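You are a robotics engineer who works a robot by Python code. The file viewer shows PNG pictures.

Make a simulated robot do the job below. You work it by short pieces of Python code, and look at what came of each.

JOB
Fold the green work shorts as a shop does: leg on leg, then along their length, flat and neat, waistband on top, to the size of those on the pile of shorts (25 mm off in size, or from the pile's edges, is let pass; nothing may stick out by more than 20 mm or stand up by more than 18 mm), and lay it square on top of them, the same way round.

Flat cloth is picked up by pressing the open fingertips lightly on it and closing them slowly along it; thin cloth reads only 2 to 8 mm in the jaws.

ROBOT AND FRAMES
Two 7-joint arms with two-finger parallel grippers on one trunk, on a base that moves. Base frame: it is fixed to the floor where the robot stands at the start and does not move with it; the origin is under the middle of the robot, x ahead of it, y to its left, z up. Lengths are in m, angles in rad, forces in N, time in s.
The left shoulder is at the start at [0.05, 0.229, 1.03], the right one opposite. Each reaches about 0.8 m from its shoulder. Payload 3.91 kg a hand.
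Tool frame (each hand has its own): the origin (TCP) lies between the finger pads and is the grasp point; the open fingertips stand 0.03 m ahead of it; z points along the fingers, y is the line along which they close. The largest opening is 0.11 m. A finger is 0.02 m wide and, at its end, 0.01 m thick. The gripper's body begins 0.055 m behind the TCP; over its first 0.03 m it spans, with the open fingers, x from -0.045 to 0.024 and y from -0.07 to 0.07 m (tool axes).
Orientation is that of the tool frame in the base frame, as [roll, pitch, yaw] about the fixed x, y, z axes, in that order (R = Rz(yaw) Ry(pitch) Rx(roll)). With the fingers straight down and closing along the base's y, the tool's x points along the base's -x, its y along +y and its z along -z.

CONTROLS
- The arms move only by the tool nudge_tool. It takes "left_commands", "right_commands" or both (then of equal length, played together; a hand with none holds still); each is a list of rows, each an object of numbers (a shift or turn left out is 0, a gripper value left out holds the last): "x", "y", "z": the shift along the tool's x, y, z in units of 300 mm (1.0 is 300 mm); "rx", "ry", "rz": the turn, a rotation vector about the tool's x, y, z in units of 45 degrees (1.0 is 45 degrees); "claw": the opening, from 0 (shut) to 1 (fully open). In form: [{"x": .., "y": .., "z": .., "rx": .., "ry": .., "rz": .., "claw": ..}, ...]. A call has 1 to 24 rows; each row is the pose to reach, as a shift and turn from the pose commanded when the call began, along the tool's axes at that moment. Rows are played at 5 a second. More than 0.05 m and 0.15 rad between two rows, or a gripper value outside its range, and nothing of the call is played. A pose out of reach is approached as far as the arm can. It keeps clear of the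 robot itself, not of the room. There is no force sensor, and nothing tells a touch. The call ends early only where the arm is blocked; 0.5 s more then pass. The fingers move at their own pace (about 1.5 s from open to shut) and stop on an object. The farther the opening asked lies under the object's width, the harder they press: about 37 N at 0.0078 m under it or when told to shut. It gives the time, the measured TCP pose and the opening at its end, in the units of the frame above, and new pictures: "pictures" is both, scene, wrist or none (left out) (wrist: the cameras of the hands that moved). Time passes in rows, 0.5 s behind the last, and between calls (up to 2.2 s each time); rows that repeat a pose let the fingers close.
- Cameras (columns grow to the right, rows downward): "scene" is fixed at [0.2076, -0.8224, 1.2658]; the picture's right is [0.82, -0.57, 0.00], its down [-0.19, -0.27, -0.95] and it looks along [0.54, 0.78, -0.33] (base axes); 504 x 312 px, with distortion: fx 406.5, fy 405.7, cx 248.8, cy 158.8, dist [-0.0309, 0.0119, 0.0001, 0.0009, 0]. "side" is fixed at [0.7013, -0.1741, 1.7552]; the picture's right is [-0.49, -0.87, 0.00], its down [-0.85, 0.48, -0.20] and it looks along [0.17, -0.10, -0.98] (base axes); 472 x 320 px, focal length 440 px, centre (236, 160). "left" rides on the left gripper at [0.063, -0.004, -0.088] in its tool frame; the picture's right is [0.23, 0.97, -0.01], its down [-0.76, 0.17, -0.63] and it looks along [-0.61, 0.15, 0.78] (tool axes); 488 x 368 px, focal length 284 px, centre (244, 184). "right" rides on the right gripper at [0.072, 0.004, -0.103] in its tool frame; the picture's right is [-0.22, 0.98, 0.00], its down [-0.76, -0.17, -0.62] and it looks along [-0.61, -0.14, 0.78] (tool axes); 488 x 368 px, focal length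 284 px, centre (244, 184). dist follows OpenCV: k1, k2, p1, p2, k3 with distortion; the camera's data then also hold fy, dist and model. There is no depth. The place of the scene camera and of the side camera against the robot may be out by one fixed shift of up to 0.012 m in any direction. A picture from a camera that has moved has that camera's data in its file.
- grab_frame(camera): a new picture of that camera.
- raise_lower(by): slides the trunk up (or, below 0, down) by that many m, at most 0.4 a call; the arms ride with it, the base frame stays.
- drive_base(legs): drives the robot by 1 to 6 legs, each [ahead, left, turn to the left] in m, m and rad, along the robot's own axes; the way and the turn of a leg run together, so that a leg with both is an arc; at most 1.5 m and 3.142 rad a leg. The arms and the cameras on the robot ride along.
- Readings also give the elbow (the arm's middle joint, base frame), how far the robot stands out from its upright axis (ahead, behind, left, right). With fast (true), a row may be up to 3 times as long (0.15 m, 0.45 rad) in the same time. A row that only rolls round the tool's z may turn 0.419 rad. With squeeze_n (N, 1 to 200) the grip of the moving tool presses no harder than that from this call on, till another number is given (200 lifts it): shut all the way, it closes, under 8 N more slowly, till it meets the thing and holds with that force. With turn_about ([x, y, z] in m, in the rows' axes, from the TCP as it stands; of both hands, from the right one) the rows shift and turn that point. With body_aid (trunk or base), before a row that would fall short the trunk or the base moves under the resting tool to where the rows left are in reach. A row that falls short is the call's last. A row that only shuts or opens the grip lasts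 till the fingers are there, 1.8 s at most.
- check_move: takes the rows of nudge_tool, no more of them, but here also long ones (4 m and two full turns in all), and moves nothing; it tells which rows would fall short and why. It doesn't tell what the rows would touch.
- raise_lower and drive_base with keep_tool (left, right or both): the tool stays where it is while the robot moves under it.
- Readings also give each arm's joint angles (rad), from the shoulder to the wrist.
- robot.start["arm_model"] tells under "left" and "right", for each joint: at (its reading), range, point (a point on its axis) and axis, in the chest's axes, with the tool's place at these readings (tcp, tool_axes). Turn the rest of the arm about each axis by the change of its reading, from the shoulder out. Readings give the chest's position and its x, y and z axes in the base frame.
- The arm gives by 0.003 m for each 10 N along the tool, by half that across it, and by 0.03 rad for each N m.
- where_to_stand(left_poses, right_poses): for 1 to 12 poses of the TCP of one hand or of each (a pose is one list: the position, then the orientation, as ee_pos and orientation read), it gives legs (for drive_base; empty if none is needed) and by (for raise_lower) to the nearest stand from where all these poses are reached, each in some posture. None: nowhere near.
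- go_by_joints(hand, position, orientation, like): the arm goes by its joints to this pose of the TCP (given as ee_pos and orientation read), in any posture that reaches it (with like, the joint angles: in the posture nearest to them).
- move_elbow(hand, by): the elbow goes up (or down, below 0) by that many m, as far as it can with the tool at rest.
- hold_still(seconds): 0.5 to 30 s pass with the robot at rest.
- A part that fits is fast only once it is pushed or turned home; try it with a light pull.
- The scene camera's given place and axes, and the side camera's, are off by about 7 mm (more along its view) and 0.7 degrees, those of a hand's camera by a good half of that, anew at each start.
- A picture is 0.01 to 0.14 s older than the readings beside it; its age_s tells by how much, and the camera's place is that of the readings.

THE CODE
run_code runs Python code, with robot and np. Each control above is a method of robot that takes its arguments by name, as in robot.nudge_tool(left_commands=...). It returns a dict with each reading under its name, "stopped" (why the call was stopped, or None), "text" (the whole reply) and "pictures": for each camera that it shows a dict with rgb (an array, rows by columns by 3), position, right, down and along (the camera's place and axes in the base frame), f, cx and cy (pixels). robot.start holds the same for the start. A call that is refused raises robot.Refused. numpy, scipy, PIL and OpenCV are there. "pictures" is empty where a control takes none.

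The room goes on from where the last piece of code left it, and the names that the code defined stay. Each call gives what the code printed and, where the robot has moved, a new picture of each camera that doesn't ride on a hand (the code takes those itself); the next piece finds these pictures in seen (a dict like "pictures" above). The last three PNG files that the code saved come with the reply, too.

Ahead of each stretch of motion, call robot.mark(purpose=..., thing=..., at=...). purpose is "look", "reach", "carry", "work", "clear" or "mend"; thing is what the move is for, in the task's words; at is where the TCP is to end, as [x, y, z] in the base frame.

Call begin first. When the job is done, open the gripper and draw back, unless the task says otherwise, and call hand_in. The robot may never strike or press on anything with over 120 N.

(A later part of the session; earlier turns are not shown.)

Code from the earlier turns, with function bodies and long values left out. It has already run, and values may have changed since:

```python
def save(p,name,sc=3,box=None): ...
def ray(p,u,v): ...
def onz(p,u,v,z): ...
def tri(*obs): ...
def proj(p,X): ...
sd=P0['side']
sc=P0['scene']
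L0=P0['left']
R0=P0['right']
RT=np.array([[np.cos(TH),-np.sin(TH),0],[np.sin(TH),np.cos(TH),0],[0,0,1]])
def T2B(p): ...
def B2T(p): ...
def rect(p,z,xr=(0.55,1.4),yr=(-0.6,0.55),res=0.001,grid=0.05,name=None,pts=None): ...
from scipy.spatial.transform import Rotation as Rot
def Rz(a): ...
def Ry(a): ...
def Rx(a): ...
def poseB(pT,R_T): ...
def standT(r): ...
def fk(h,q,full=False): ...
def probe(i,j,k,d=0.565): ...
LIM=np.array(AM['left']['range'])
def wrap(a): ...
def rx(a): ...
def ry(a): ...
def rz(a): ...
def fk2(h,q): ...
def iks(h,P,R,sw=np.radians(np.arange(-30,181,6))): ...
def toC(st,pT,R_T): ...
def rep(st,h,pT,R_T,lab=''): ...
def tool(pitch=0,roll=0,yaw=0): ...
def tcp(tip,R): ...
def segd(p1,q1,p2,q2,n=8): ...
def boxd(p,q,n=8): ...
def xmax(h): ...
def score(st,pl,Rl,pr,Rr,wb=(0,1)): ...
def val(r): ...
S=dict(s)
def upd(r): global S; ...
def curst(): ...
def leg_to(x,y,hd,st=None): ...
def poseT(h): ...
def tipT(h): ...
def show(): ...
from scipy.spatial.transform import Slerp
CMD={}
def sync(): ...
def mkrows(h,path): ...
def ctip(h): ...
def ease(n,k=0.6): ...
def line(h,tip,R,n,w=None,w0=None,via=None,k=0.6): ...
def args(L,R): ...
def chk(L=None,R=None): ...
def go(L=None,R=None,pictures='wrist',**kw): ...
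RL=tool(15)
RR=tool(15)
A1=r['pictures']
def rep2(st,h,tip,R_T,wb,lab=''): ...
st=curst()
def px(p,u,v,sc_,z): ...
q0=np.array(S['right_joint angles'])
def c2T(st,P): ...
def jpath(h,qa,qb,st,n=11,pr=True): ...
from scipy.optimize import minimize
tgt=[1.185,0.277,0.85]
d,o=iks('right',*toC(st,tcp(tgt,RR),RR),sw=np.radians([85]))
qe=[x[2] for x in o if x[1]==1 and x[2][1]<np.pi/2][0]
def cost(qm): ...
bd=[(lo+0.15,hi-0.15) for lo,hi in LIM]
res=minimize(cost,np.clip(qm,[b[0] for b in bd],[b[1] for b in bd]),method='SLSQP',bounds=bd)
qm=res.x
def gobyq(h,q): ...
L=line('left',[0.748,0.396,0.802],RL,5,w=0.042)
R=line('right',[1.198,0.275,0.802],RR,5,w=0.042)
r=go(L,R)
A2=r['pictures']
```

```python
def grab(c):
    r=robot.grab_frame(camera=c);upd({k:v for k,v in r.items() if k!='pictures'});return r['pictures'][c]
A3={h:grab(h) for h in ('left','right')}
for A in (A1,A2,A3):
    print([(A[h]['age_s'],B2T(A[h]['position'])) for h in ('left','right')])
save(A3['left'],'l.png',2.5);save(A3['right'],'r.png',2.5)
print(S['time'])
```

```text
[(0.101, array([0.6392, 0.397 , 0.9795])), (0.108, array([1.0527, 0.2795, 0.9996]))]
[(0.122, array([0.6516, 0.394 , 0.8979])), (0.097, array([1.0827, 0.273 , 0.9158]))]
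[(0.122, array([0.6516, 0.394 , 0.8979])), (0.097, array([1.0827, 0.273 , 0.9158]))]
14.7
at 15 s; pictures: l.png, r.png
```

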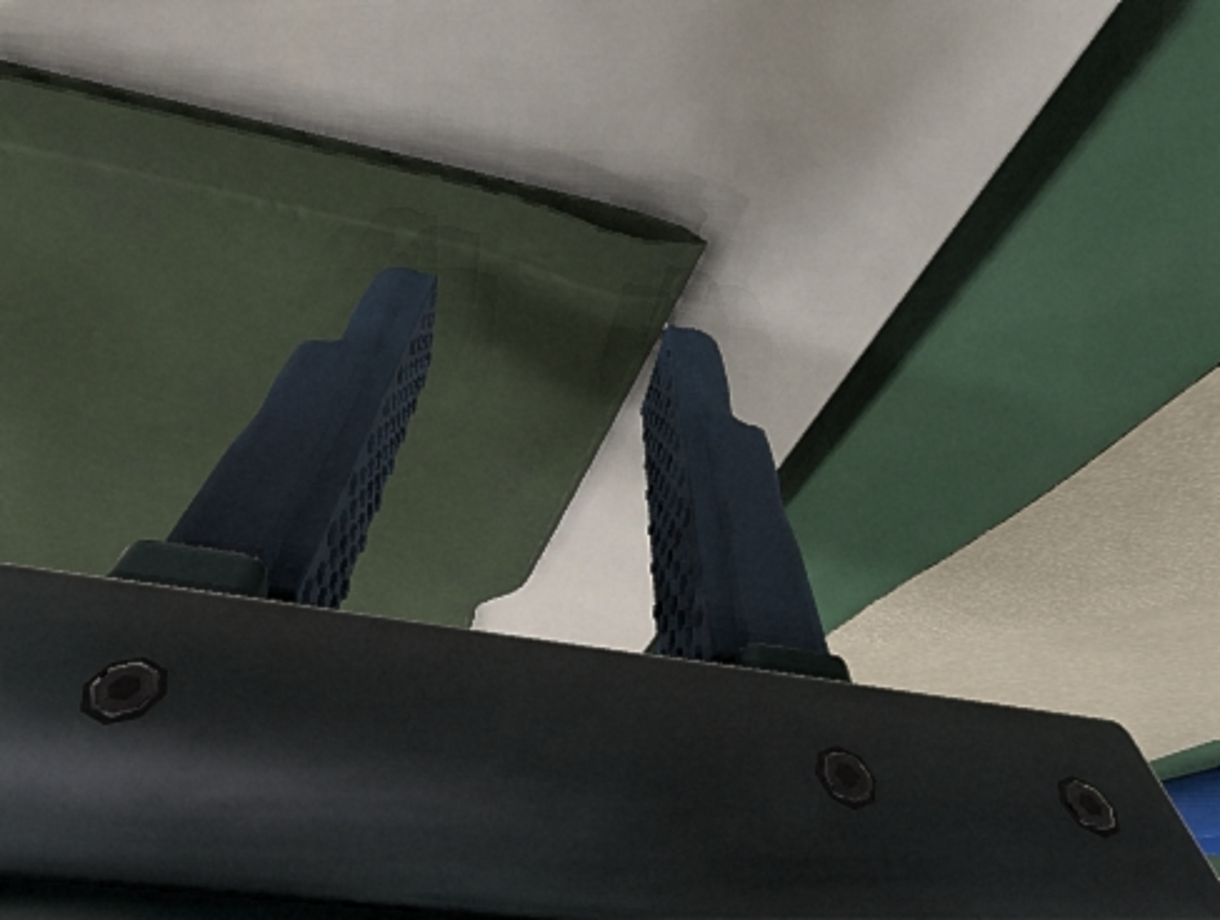

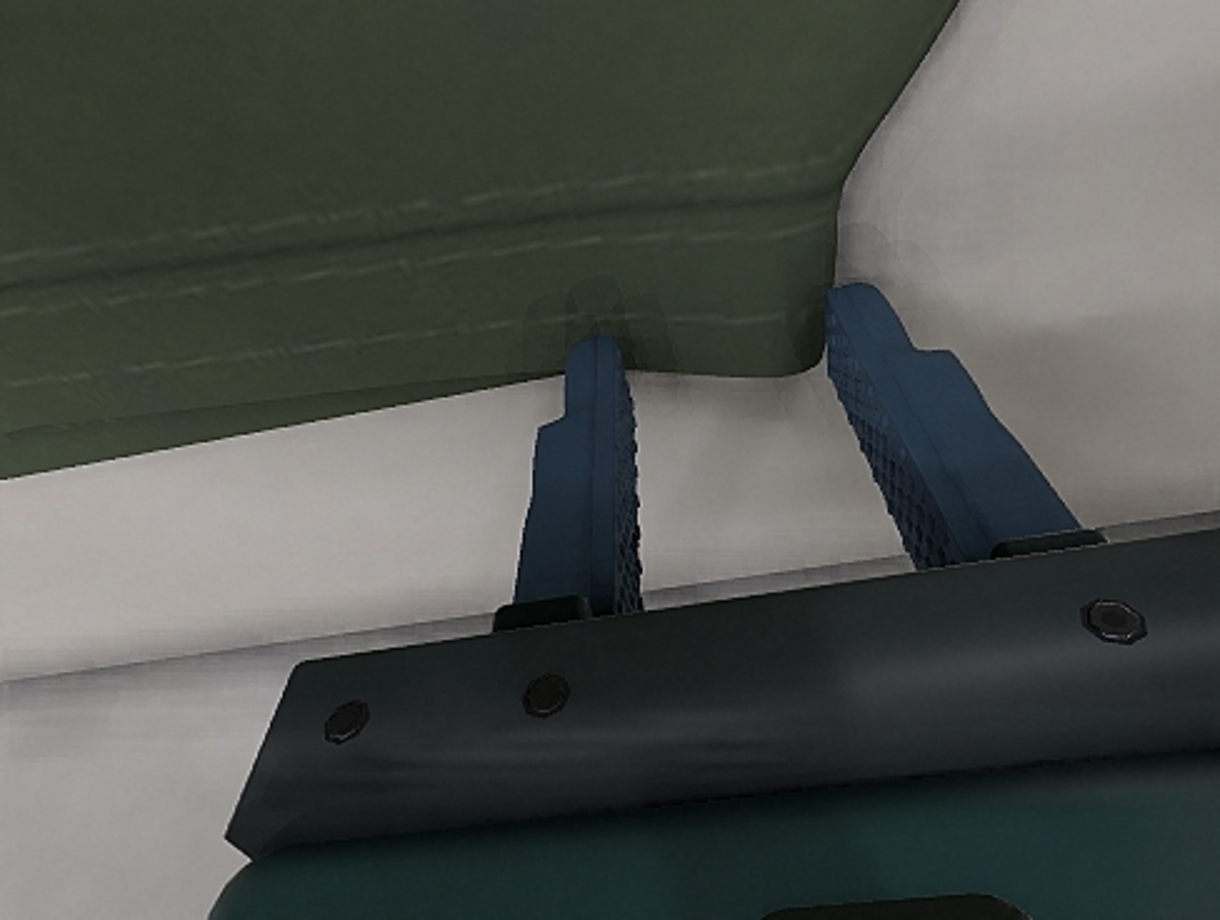

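```python
from scipy.optimize import least_squares
# gripper features (2.5x px): screws a(-y outer),b(-y inner),c(+y inner),d(+y outer); fingertip corners near side (-y,+y), far side
def camtool(p,h,pose):
    P,R=pose;Rc=R.T@RT.T@np.stack([p['right'],p['down'],p['along']],1);return R.T@(B2T(p['position'])-P),Rc
CT={h:camtool(A3[h],h,poseT(h)) for h in ('left','right')};print(CT)
obs=[('left',0.11,2,dict(b=(98,497),c=(723,580),d=(930,608),nm=(192,153),np=(688,263),fm=(200,234),fp=(654,329))),
     ('right',0.11,2,dict(a=(154,591),b=(336,567),c=(867,497),nm=(322,278),np=(784,181),fm=(350,338),fp=(778,257))),
     ('left',0.0416,2.5,dict(b=(96,697),c=(837,784),d=(1085,814),nm=(429,274),np=(664,325),fp=(637,410))),
     ('right',0.0416,2.5,dict(a=(324,733),b=(513,707),c=(1048,637),nm=(597,349),np=(803,305),fp=(807,385))),
     ('left',0.0416,2.5,dict(b=(125,691),c=(846,778),d=(1087,806),nm=(437,274),np=(666,325),fp=(642,408))),
     ('right',0.0416,2.5,dict(a=(346,721),b=(546,695),c=(1113,621),nm=(615,336),np=(827,289),fp=(828,372)))]
def feats(g,w):
    return dict(a=(g[0],-g[2],g[3]),b=(g[0],-g[1],g[3]),c=(g[0],g[1],g[3]),d=(g[0],g[2],g[3]),nm=(0.01,-w/2-g[4],0.03),np=(0.01,w/2+g[4],0.03),fm=(-0.01,-w/2-g[4],0.03),fp=(-0.01,w/2+g[4],0.03))
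def resid1(h,w,k,o,g,rv,dt):
    t,Rc=CT[h];Rc=Rot.from_rotvec(rv).as_matrix()@Rc;F=feats(g,w);out=[]
    for n,(u,v) in o.items():
        d=Rc.T@(np.array(F[n])-t-dt);out+=[244+284*d[0]/d[2]-((u+.5)/k-.5),184+284*d[1]/d[2]-((v+.5)/k-.5)]
    return out
def resid(x):
    g=x[:5];out=[]
    for i,(h,w,k,o) in enumerate(obs):
        rv=x[5:8] if h=='left' else x[8:11];dt=x[11+3*i:14+3*i]
        out+=resid1(h,w,k,o,g,rv,dt)+list(dt/0.005)
    return np.array(out+list(x[5:11]/0.007))
x0=np.r_[0.024,0.025,0.05,-0.06,0,np.zeros(6+18)]
sol=least_squares(resid,x0,x_scale=0.001);x=sol.x;G=x[:5];RV={'left':x[5:8],'right':x[8:11]}
print(G,RV,x[11:].reshape(-1,3)*1000,np.abs(sol.fun).max(),np.sqrt(np.mean(sol.fun**2)))
def fixcam(p,h,dt):
    t,Rc=CT[h];Rb=np.stack([p['right'],p['down'],p['along']],1)@Rc.T
    M=Rb@Rot.from_rotvec(RV[h]).as_matrix()@Rc
    return {**p,'position':p['position']+Rb@dt,'right':M[:,0],'down':M[:,1],'along':M[:,2]}
D=x[11:].reshape(-1,3)
l0,r0,l1,r1,l2,r2=[fixcam(p,h,d) for p,h,d in zip([L0,R0,A1['left'],A1['right'],A2['left'],A2['right']],['left','right']*3,D)]
def tr(*ob):
    X,e=tri(*[(p,(u+.5)/k-.5,(v+.5)/k-.5) for p,u,v,k in ob]);return B2T(X),e
print('hem corner',tr((l1,671,91,2.5),(l2,706,242,2.5)))
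print('notch',tr((l1,497,458,2.5),(l2,477,605,2.5)))
print('waist notch',tr((r1,745,118,2.5),(r2,843,185,2.5)))
print('waist corner',tr((r1,742,249,2.5),(r2,818,368,2.5)))
for z in (0.77,0.775,0.78): print(z,px(l2,706,242,2.5,z),px(r2,824,350,2.5,z),px(r2,843,185,2.5,z),px(r2,567,372,2.5,z))
```

```text
{'left': (array([ 0.0687, -0.0021, -0.0879]), array([[ 0.2255, -0.7587, -0.611 ],
       [ 0.9743,  0.1726,  0.1452],
       [-0.0047, -0.6281,  0.7781]])), 'right': (array([ 0.0817, -0.0021, -0.11  ]), array([[-0.2241, -0.7644, -0.6046],
       [ 0.9745, -0.1716, -0.1442],
       [ 0.0064, -0.6215,  0.7834]]))}
[ 0.0208  0.0269  0.049  -0.0633  0.0013] {'left': array([ 0.0003,  0.0005, -0.0056]), 'right': array([-0.0026, -0.0038,  0.0006])} [[ -6.1673  -3.3601  -3.7625]
 [-10.8928   3.8387  12.1785]
 [  1.1429  -1.0042  -2.6307]
 [  2.7716   0.7385   3.9916]
 [  1.6109  -2.1995  -3.6058]
 [ -0.3009  -3.8751   5.1502]] 2.4356946091951057 0.5726872615762554
hem corner (array([0.7294, 0.4232, 0.7838]), [0.0001, 0.0001])
notch (array([0.9164, 0.3935, 0.7818]), [0.0004, 0.0004])
waist notch (array([1.1737, 0.3065, 0.7824]), [0.003, 0.003])
waist corner (array([1.2054, 0.2986, 0.8024]), [0.0034, 0.0034])
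0.77 [0.7389 0.4268 0.77  ] [1.2371 0.305  0.77  ] [1.1852 0.3081 0.77  ] [1.226  0.2332 0.77  ]
0.775 [0.7355 0.4254 0.775 ] [1.2317 0.3037 0.775 ] [1.1816 0.3067 0.775 ] [1.221  0.2345 0.775 ]
0.78 [0.732  0.4241 0.78  ] [1.2262 0.3025 0.78  ] [1.178  0.3053 0.78  ] [1.2159 0.2358 0.78  ]
at 15 s; pictures: none, as the robot has not moved
```

```python
DT={'left':D[4],'right':D[5]}
def fx(p,h): return fixcam(p,h,DT[h])
l0,r0,l1,r1,l2,r2=[fx(p,h) for p,h in zip([L0,R0,A1['left'],A1['right'],A2['left'],A2['right']],['left','right']*3)]
def tooloff(p,tip,R): return R.T@(B2T(p['position'])-tcp(tip,R))
print(tooloff(l1,[0.7352,0.3981,0.884],RL),CT['left'][0]+D[2],tooloff(r1,[1.1709,0.2774,0.8847],RR),CT['right'][0]+D[3])
print('hem corner',tr((l1,671,91,2.5),(l2,706,242,2.5)))
print('notch',tr((l1,497,458,2.5),(l2,477,605,2.5)))
print('notch2',tr((l1,537,436,2.5),(l2,524,584,2.5)))
print('waist notch',tr((r1,745,118,2.5),(r2,843,185,2.5)))
print('waist corner',tr((r1,742,249,2.5),(r2,818,368,2.5)))
print('hemLin',tr((l0,127,325,2),(r0,768,425,2)))
print('table corner',tr((l0,527,417,2),(sd,213,935,3),(sc,627,568,3)))
```

```text
[ 0.0696 -0.0033 -0.0907] [ 0.0699 -0.0031 -0.0906] [ 0.0842 -0.0018 -0.1064] [ 0.0845 -0.0014 -0.106 ]
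hem corner (array([0.7273, 0.422 , 0.7872]), [0.0003, 0.0003])
notch (array([0.9173, 0.3929, 0.7815]), [0.0002, 0.0002])
notch2 (array([0.8985, 0.4091, 0.7785]), [0.0001, 0.0001])
waist notch (array([1.1694, 0.3024, 0.7916]), [0.0004, 0.0004])
waist corner (array([1.2074, 0.2963, 0.802 ]), [0.0008, 0.0008])
hemLin (array([0.7371, 0.1432, 0.7717]), [0.0019, 0.0019])
table corner (array([0.6282, 0.4731, 0.7699]), [0.0017, 0.004, 0.0051])
at 15 s; pictures: none, as the robot has not moved
```

```python
L=line('left',[0.744,0.392,0.777],RL,5,w=0.042)
R=line('right',[1.194,0.273,0.777],RR,5,w=0.042)
r=go(L,R)
A4=r['pictures']
save(A4['left'],'l.png',4,(100,40,400,260));save(A4['right'],'r.png',4,(130,40,430,260))
```

```text
t 15.9 stopped None stand [ 0.409  0.106 55.664  1.031]
left tip [0.745  0.3932 0.7828] roll,pitch,yaw [ 0.1 15.5  0.3] w 0.0416 q [1.557, 0.07, -1.672, 1.595, 1.407, -1.244, 0.593] elb [0.4242 0.5345 1.0251]
right tip [1.1951 0.2749 0.7899] roll,pitch,yaw [ 0.3 15.8  0.2] w 0.0416 q [1.452, 0.93, -1.452, 0.869, -1.857, 1.374, -2.211] elb [0.9367 0.0507 1.0092]
left meas-cmd mm [1.  1.2 5.8]
right meas-cmd mm [ 1.1  1.9 12.9]
["left joints allow a turn about the tool's z of: [3.491, -2.443]", "right joints allow a turn about the tool's z of: [5.236, -0.698]"]
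at 16 s; pictures: scene, side, l.png, r.png
```

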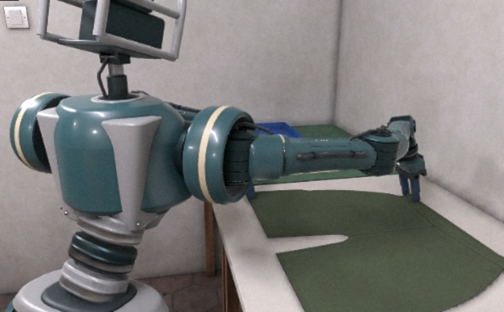

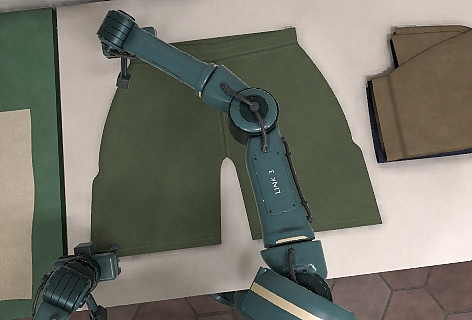

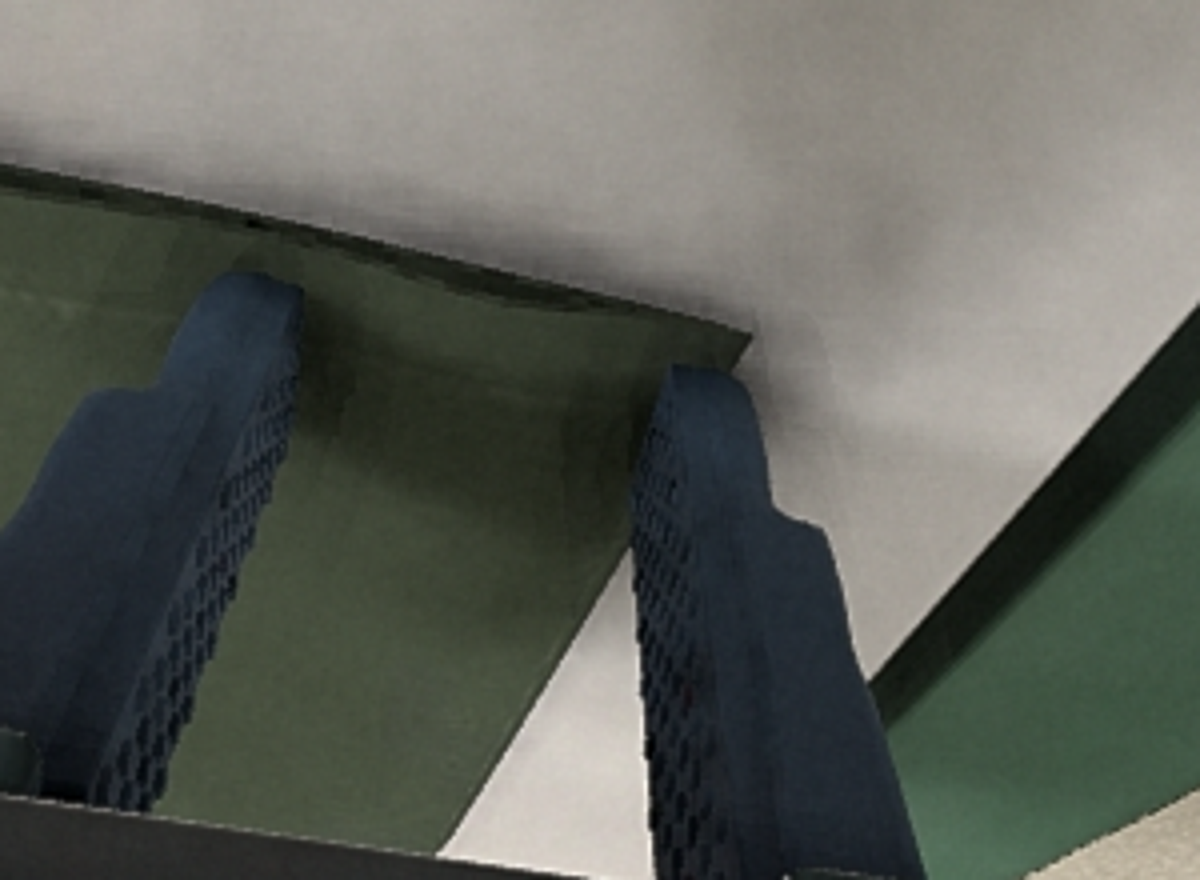

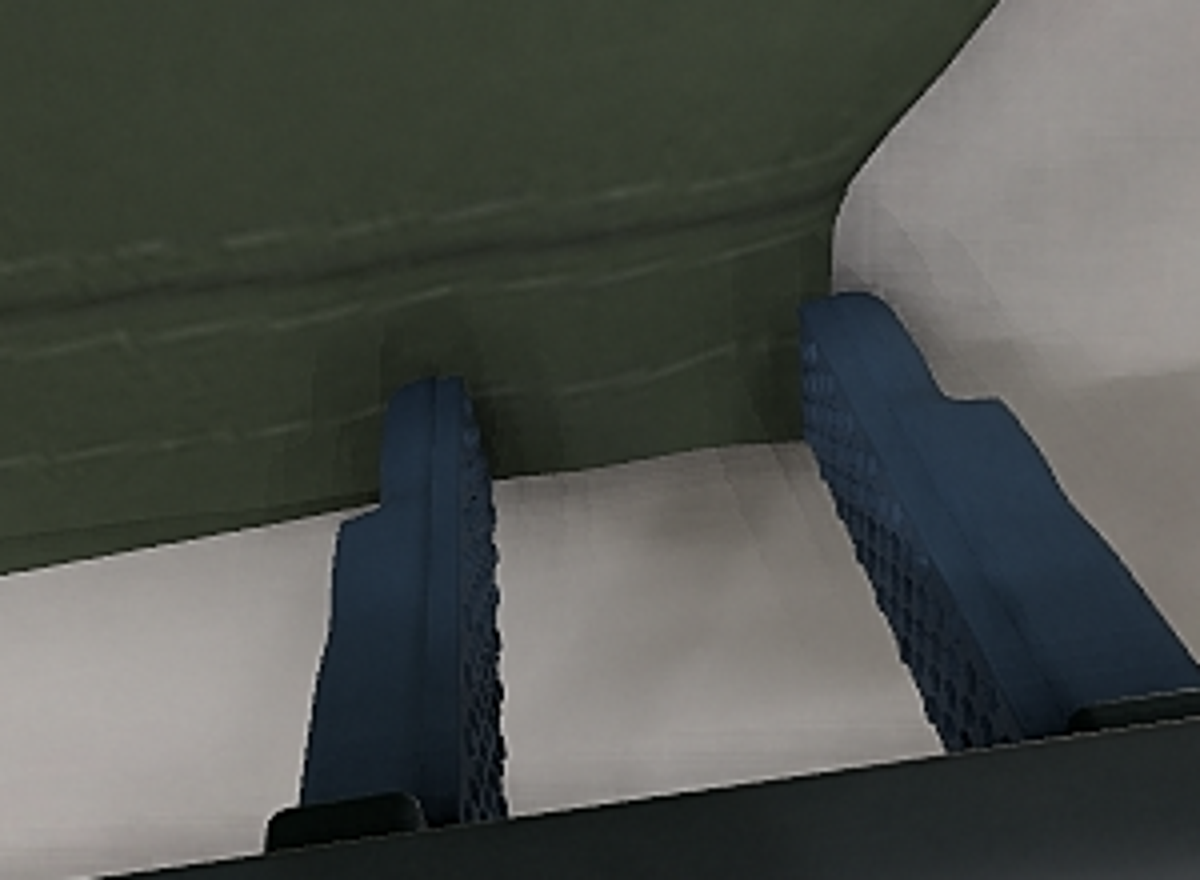

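```python
robot.mark(purpose='work',thing='green work shorts, pinch the left hem corner and waistband corner',at=list(map(float,T2B(tcp([0.744,0.374,0.781],RL)))))
def pinch(tip,R,w0,shift,n=10):
    tip=np.array(tip,float);shift=np.array(shift,float)
    P=[(tip,R,w0)]
    for t in np.arange(1,n+1)/n: P.append((tip+shift*t,R,w0*(1-t)))
    return P+[P[-1]]
L=pinch([0.744,0.392,0.7805],RL,0.042,[0,-0.017,0])
R=pinch([1.194,0.273,0.7870],RR,0.042,[0,-0.017,0])
r=go(L,R)
A5=r['pictures']
save(A5['left'],'l.png',4,(100,40,400,260));save(A5['right'],'r.png',4,(130,40,430,260))
```

```text
t 18.5 stopped None stand [ 0.41   0.106 55.669  1.03 ]
left tip [0.7448 0.3764 0.7834] roll,pitch,yaw [ 0.1 15.4  0.2] w 0.0038 q [1.559, 0.044, -1.669, 1.62, 1.395, -1.257, 0.641] elb [0.4305 0.5296 1.025 ]
right tip [1.1922 0.2585 0.7907] roll,pitch,yaw [ 0.4 14.8  0.2] w 0.0063 q [1.449, 0.99, -1.445, 0.937, -1.84, 1.389, -2.21] elb [0.9379 0.0317 1.01  ]
left meas-cmd mm [0.8 1.4 2.9]
right meas-cmd mm [-1.8  2.5  3.7]
["left joints allow a turn about the tool's z of: [3.665, -2.443]", "right joints allow a turn about the tool's z of: [5.236, -0.698]"]
at 19 s; pictures: scene, side, l.png, r.png
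```

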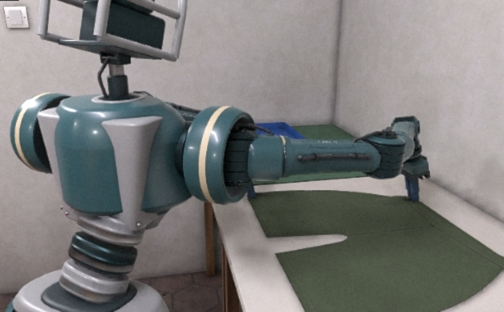

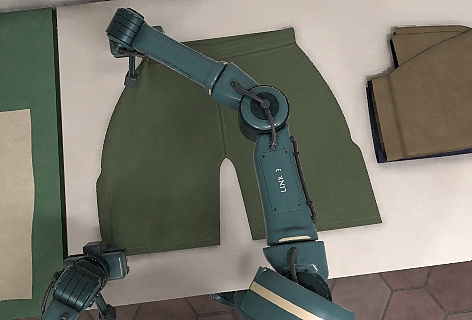

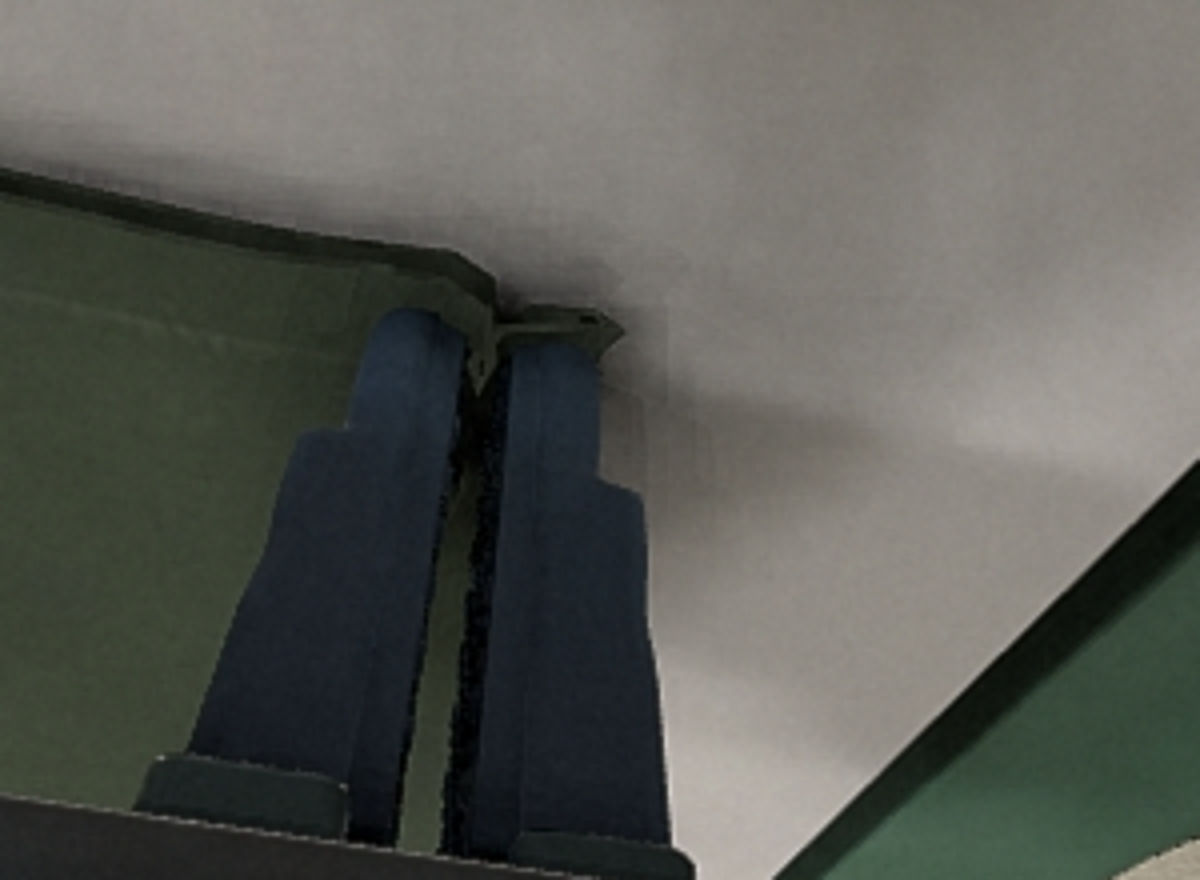

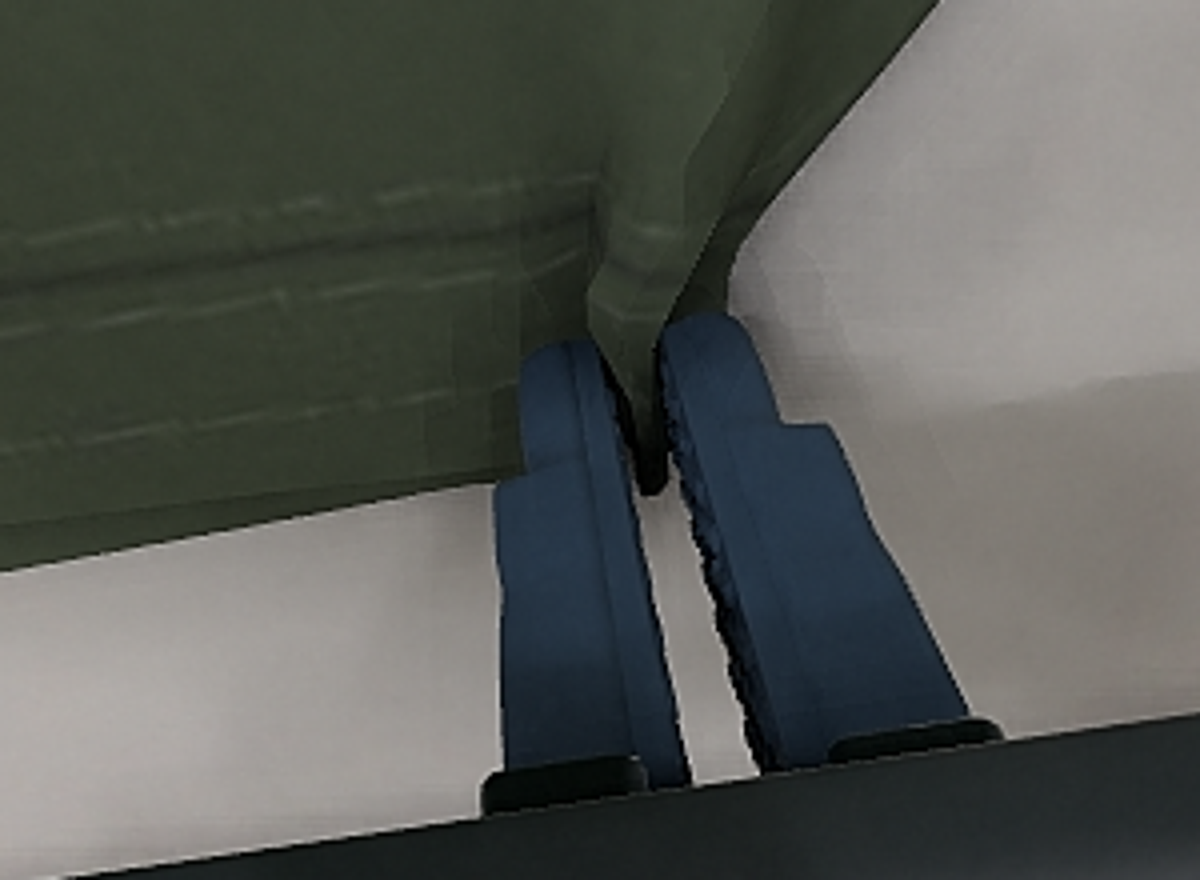

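```python
zL,zR=0.783,0.790
def rep3(st,h,tip,R_T,lab=''):
    d,o=iks(h,*toC(st,tcp(tip,R_T),R_T),sw=np.radians(np.arange(-30,200,4)))
    oo=[x for x in o if x[1]==(h=='right') and x[2][1]<np.pi/2]
    t='NONE'
    if oo:
        b=max(oo,key=lambda x:x[3]);t='sw %d..%d best %d m%.2f q%s'%(min(x[0] for x in oo),max(x[0] for x in oo),b[0],b[3],np.round(b[2],1))
    print(lab,h[0],'d=%.3f'%d,t)
for lab,ya,l,r_ in [('P1',0.106,([0.745,0.332,zL+0.125],tool(18,15)),([1.193,0.23,zR+0.072],tool(25,42))),
                    ('K1',-0.19,([0.745,0.332,zL+0.125],tool(18,15)),([1.193,0.23,zR+0.072],tool(25,42))),
                    ('P2',-0.19,([0.745,0.23,zL+0.19],tool(22,35)),([1.193,0.23,zR+0.072],tool(25,42))),
                    ('P3',-0.445,([0.745,-0.17,zL+0.012],tool(25,45)),([1.193,-0.052,zR+0.012],tool(25,45)))]:
    st=(0.411,ya,55.6,1.03);rep3(st,'left',*l,lab);rep3(st,'right',*r_,lab)
o,d=ray(seen['scene'],168,305);o=B2T(o);d=B2T(d);t=(0.106-o[1])/d[1];print('hip edge',o+t*d)
def arc(h,tip,R,n,yc,z0,w=None,k=0.6):
    a=ctip(h);tip=np.array(tip,float);sl=Slerp([0,1],Rot.from_matrix([CMD[h][1],R]))
    r0_,r1_=np.hypot(a[1]-yc,a[2]-z0),np.hypot(tip[1]-yc,tip[2]-z0);t0_,t1_=np.arctan2(a[2]-z0,a[1]-yc),np.arctan2(tip[2]-z0,tip[1]-yc)
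    return [(np.array([a[0]+(tip[0]-a[0])*t,yc+(r0_+(r1_-r0_)*t)*np.cos(t0_+(t1_-t0_)*t),z0+(r0_+(r1_-r0_)*t)*np.sin(t0_+(t1_-t0_)*t)]),sl(min(t,1)).as_matrix(),w) for t in ease(n,k)]
L=arc('left',[0.744,0.332,zL+0.125],tool(18,15),9,0.103,zL,0)
R=arc('right',[1.194,0.23,zR+0.072],tool(25,42),9,0.103,zR,0)
chk(L,R)
```

```text
P1 l d=0.434 sw 62..170 best 106 m0.29 q[ 1.9 -0.1 -1.6  1.7  1.5 -1.5  0.8]
P1 r d=0.479 sw -18..198 best 90 m0.92 q[ 0.9  1.5 -1.   1.5 -1.5  0.7 -2.1]
K1 l d=0.526 sw -6..154 best 94 m0.63 q[ 1.7  0.2 -1.6  1.2  1.5 -1.3 -0. ]
K1 r d=0.603 sw 2..142 best 86 m0.91 q[ 1.5  0.5 -1.5  0.5 -1.6  0.7 -2.1]
P2 l d=0.447 sw 50..178 best 110 m0.56 q[ 2.   0.2 -1.7  1.6  1.3 -1.4  0.4]
P2 r d=0.603 sw 2..142 best 86 m0.91 q[ 1.5  0.5 -1.5  0.5 -1.6  0.7 -2.1]
P3 l d=0.414 sw 2..134 best 94 m0.22 q[ 1.5 -0.2 -1.8  1.8  0.6 -1.8  0.8]
P3 r d=0.588 sw -2..142 best 82 m1.00 q[ 1.3  0.7 -1.3  0.7 -1.7  0.6 -2. ]
hip edge [0.4901 0.106  0.6488]
every row is in reach
at 19 s; pictures: scene, side
```

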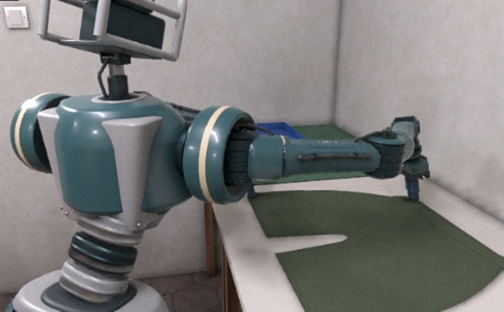

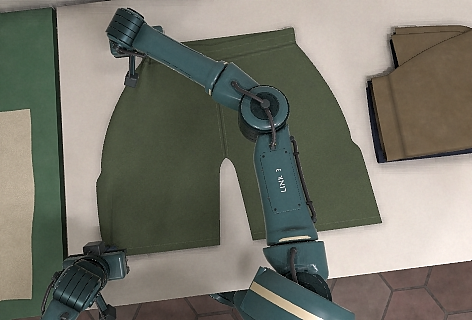

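```python
save(seen['scene'],'s.png',4,(0,120,300,312))
for n,u,v in [('hipR',168,305),('hipL',12,305),('waistR',137,252),('waistL',70,245),('waistR2',130,285),('waistL2',62,270),('chest bottom R',160,225),('chestR',186,200),('shoulder bottom',225,205)]:
    o,d=ray(seen['scene'],u,v);o=B2T(o);d=B2T(d);t=((np.array([0.39,0.08])-o[:2])@d[:2])/(d[:2]@d[:2]);print(n,o+t*d)
```

```text
hipR [0.4905 0.082  0.6676]
hipL [0.2134 0.0046 0.7742]
waistR [0.4365 0.0842 0.8089]
waistL [0.3152 0.0608 0.8544]
waistR2 [0.415  0.083  0.7313]
waistL2 [0.2951 0.0527 0.8058]
chest bottom R [0.4877 0.0823 0.8672]
chestR [0.5428 0.0725 0.9225]
shoulder bottom [0.6174 0.0451 0.9166]
at 19 s; pictures: s.png
```

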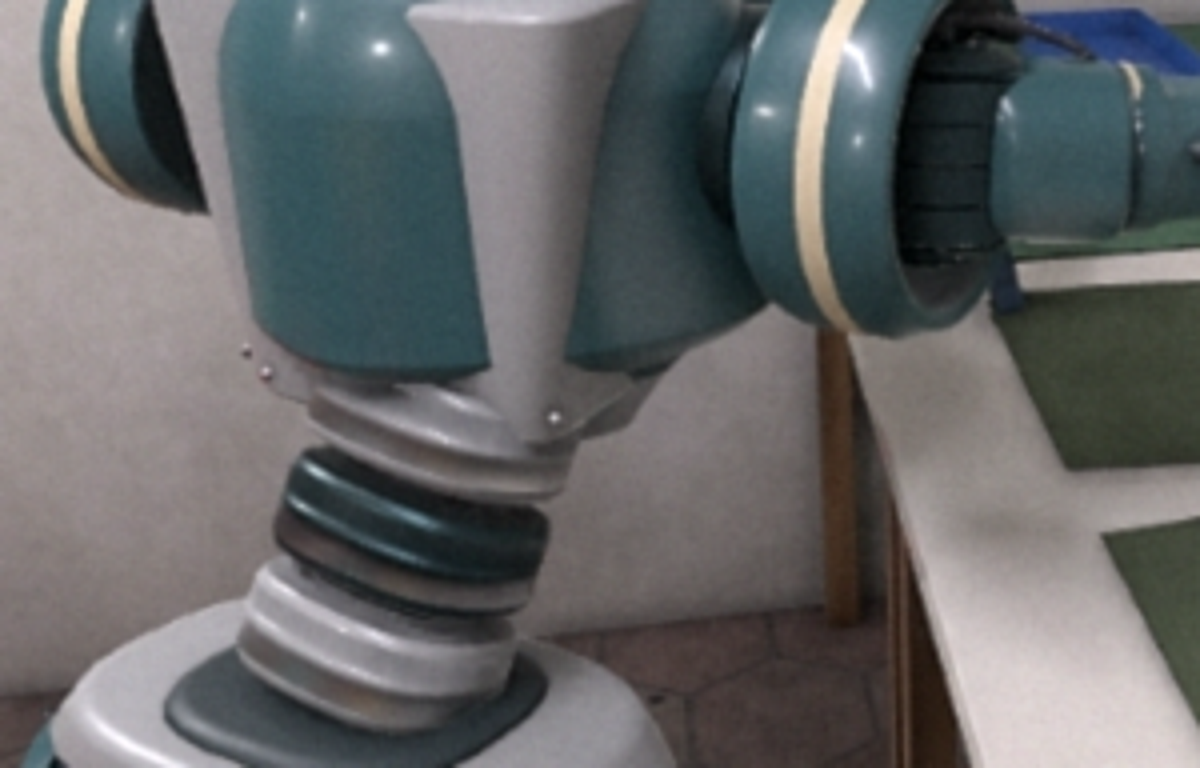

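```python
robot.mark(purpose='work',thing='green work shorts, fold the left leg onto the right leg',at=list(map(float,T2B(tcp([0.744,-0.17,0.795],tool(25,45))))))
L=arc('left',[0.744,0.332,zL+0.125],tool(18,15),9,0.103,zL,0)
R=arc('right',[1.194,0.23,zR+0.072],tool(27,36),9,0.103,zR,0)
r=go(L,R)
A6=r['pictures']
save(A6['left'],'l.png',2);save(A6['right'],'r.png',2)
```

```text
t 20.8 stopped None stand [ 0.411  0.106 55.664  1.031]
left tip [0.7446 0.3331 0.9075] roll,pitch,yaw [15.1 18.   0.2] w 0.0035 q [1.847, -0.113, -1.539, 1.696, 1.436, -1.515, 0.817] elb [0.4615 0.4882 1.115 ]
right tip [1.1938 0.2308 0.8619] roll,pitch,yaw [36.2 27.   0. ] w 0.0046 q [1.309, 1.496, -1.321, 1.492, -1.693, 0.794, -1.977] elb [ 0.9065 -0.1198  1.0249]
left meas-cmd mm [ 0.6  1.1 -0.5]
right meas-cmd mm [-0.2  0.8 -0.1]
["left joints allow a turn about the tool's z of: [3.665, -2.269]", "right joints allow a turn about the tool's z of: [4.887, -0.873]"]
at 21 s; pictures: scene, side, l.png, r.png
```

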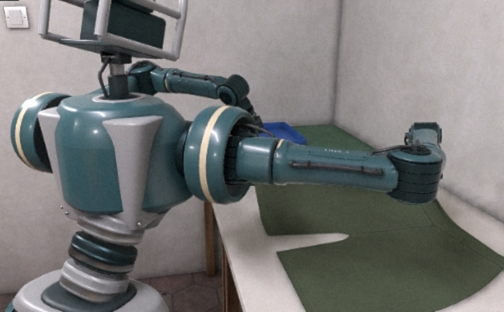

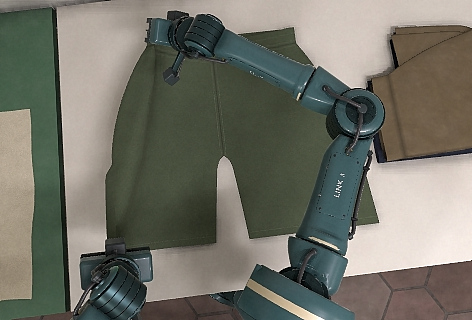

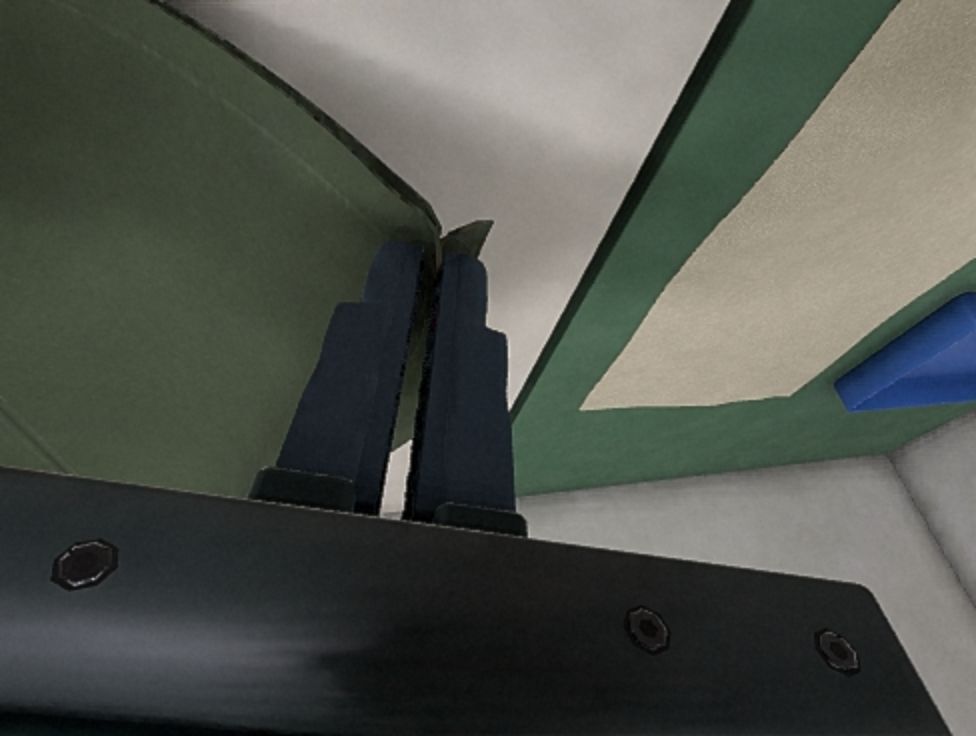

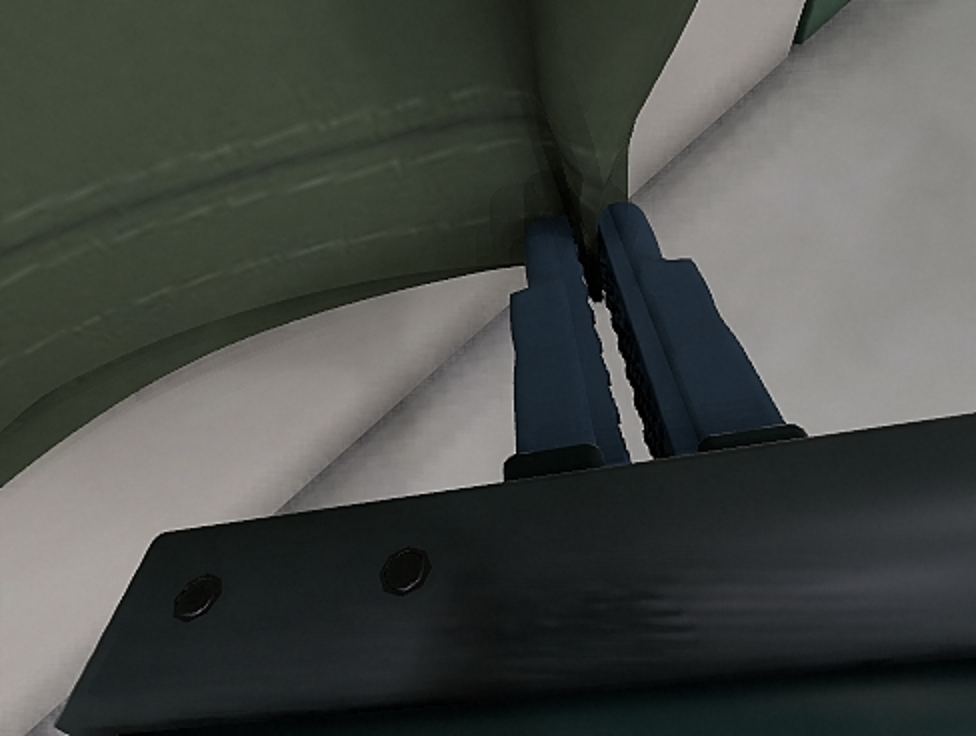

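```python
st=curst();lg=leg_to(0.445,-0.185,st[2]);print(lg)
r=upd(robot.drive_base(legs=[lg],keep_tool='both'));show();sync()
sd1=grab('side');rect(sd1,0.78,name='rect.png',xr=(0.6,1.3),yr=(-0.35,0.5))
save(grab('left'),'l.png',2);save(grab('right'),'r.png',2)
```

```text
[-0.22165607928830575, -0.19216659646252993, 0.0]
t 28.3 stopped None stand [ 0.436 -0.192 55.287  1.029]
left tip [0.7391 0.3241 0.9074] roll,pitch,yaw [15.  18.1 -0.3] w 0.0035 q [1.749, 0.351, -1.581, 1.379, 1.449, -1.353, 0.04] elb [0.3708 0.2702 1.0822]
right tip [1.1871 0.2188 0.8616] roll,pitch,yaw [35.9 27.  -0.4] w 0.0046 q [1.48, 0.611, -1.37, 0.768, -1.96, 0.885, -1.791] elb [ 0.9366 -0.1559  1.0091]
at 28 s; pictures: scene, side, rect.png, l.png, r.png
```

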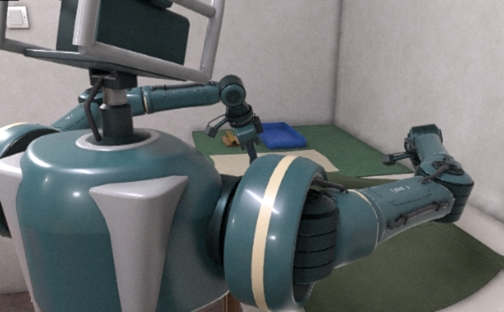

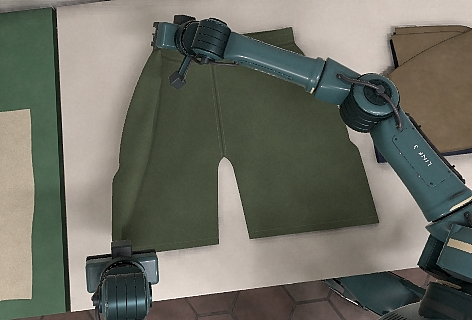

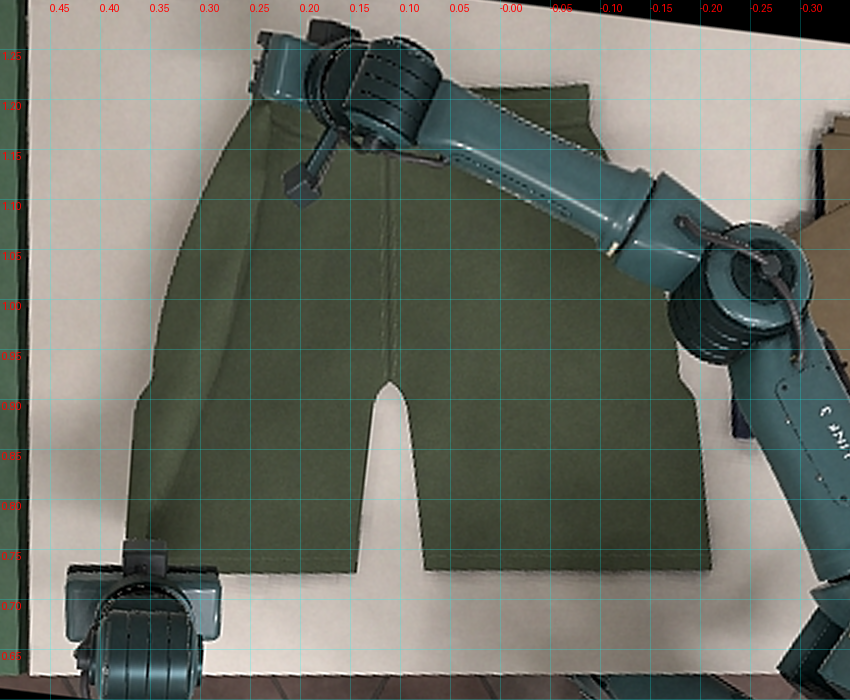

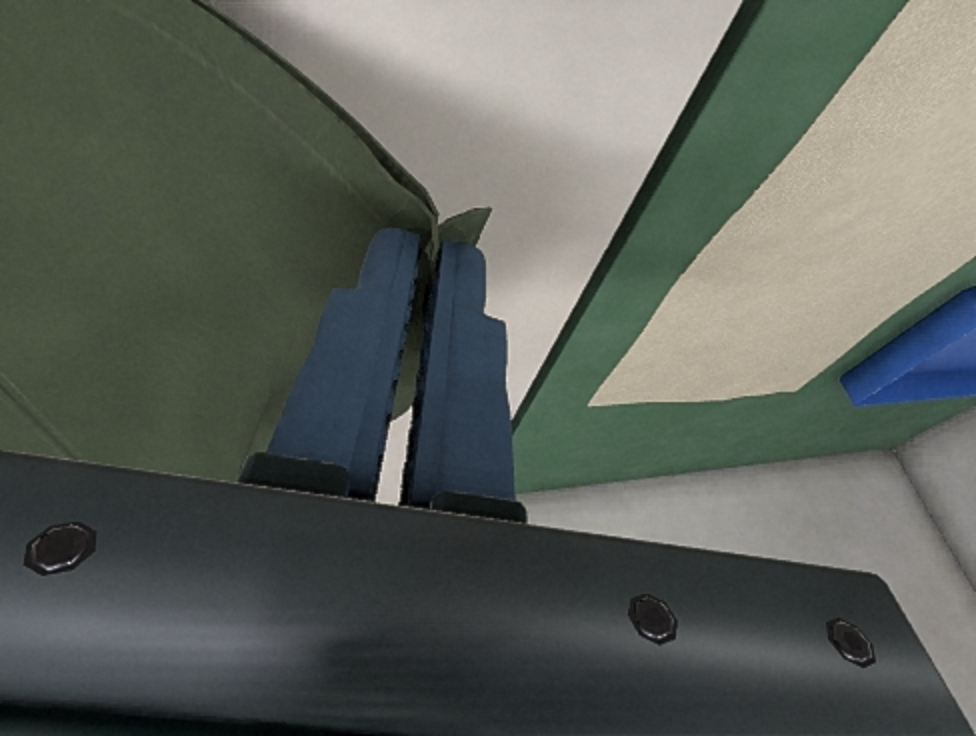

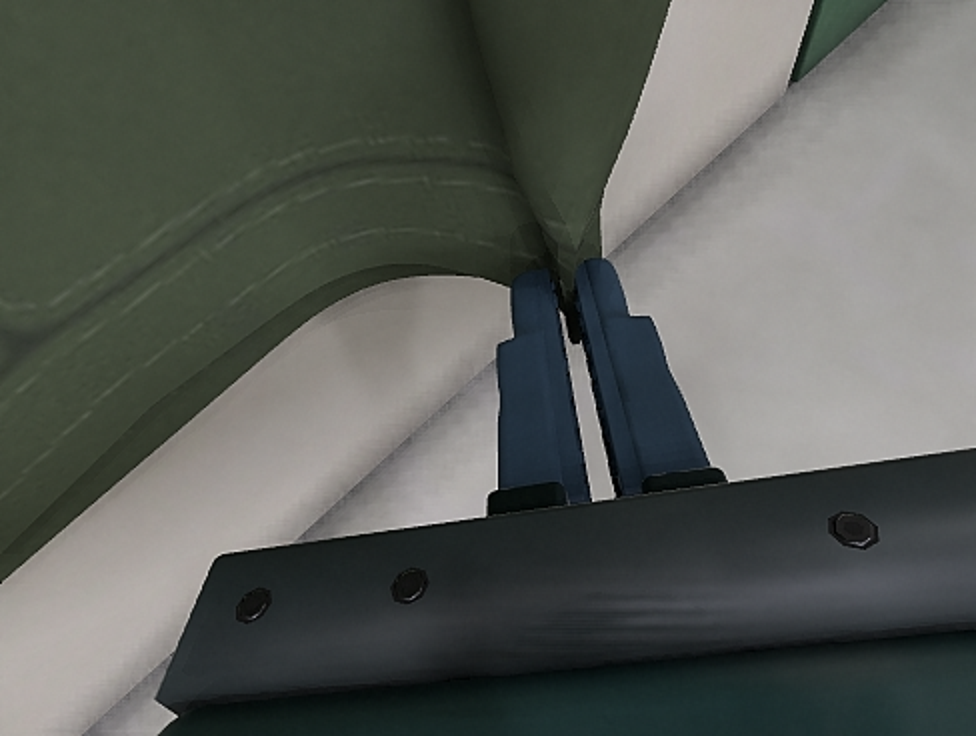

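```python
yc=0.110
L=arc('left',[0.744,0.222,zL+0.2],tool(22,35),5,yc,zL,0)
R=line('right',[1.193,0.22,zR+0.083],tool(27,40),5,w=0)
c=chk(L,R)
st=(0.436,-0.43,55.3,1.03);rep3(st,'left',[0.745,-0.163,zL+0.012],tool(25,45));rep3(st,'right',[1.193,-0.045,zR+0.012],tool(25,45))
if 'every row' in c['text']:
    r=go(L,R,pictures=None)
    st=curst();lg=leg_to(0.442,st[1]-0.232,st[2]);print(lg)
    r=upd(robot.drive_base(legs=[lg]));show();sync()
    sd1=grab('side');rect(sd1,0.78,name='rect.png',xr=(0.6,1.3),yr=(-0.35,0.5))
    save(grab('left'),'l.png',2);save(grab('right'),'r.png',2)
```

```text
every row is in reach
 l d=0.390 sw -6..134 best 98 m0.21 q[ 1.5 -0.2 -1.9  1.9  0.7 -1.8  0.9]
 r d=0.565 sw -2..138 best 90 m1.00 q[ 1.4  0.8 -1.5  0.9 -1.8  0.6 -1.7]
t 29.9 stopped None stand [ 0.436 -0.192 55.292  1.029]
left tip [0.7439 0.2221 0.9826] roll,pitch,yaw [34.9 21.9 -0.2] w 0.0035 q [1.962, 0.234, -1.606, 1.744, 1.25, -1.513, 0.435] elb [0.3947 0.242  1.145 ]
right tip [1.1923 0.2204 0.8733] roll,pitch,yaw [39.9 27.2 -0.2] w 0.0042 q [1.473, 0.639, -1.347, 0.794, -1.95, 0.834, -1.784] elb [ 0.94   -0.1644  1.0081]
left meas-cmd mm [-0.1  0.1 -0.4]
right meas-cmd mm [-0.7  0.4  0.3]
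["left joints allow a turn about the tool's z of: [3.491, -2.793]", "right joints allow a turn about the tool's z of: [5.061, -1.222]"]
[-0.18732293711291503, -0.13700251094958518, 0.0]
t 34.6 stopped stopped in leg 1: the robot was blocked; the commanded pose is now the measured one stand [ 0.438 -0.304 55.3    1.029]
left tip [0.7456 0.1102 0.9824] roll,pitch,yaw [34.8 22.  -0.2] w 0.0035 q [1.96, 0.236, -1.606, 1.742, 1.25, -1.513, 0.433] elb [0.3964 0.1303 1.1451]
right tip [1.1938 0.1081 0.8735] roll,pitch,yaw [40.1 27.2  0. ] w 0.0042 q [1.473, 0.642, -1.347, 0.798, -1.95, 0.834, -1.784] elb [ 0.9423 -0.2769  1.0079]
at 35 s; pictures: scene, side, rect.png, l.png, r.png
```

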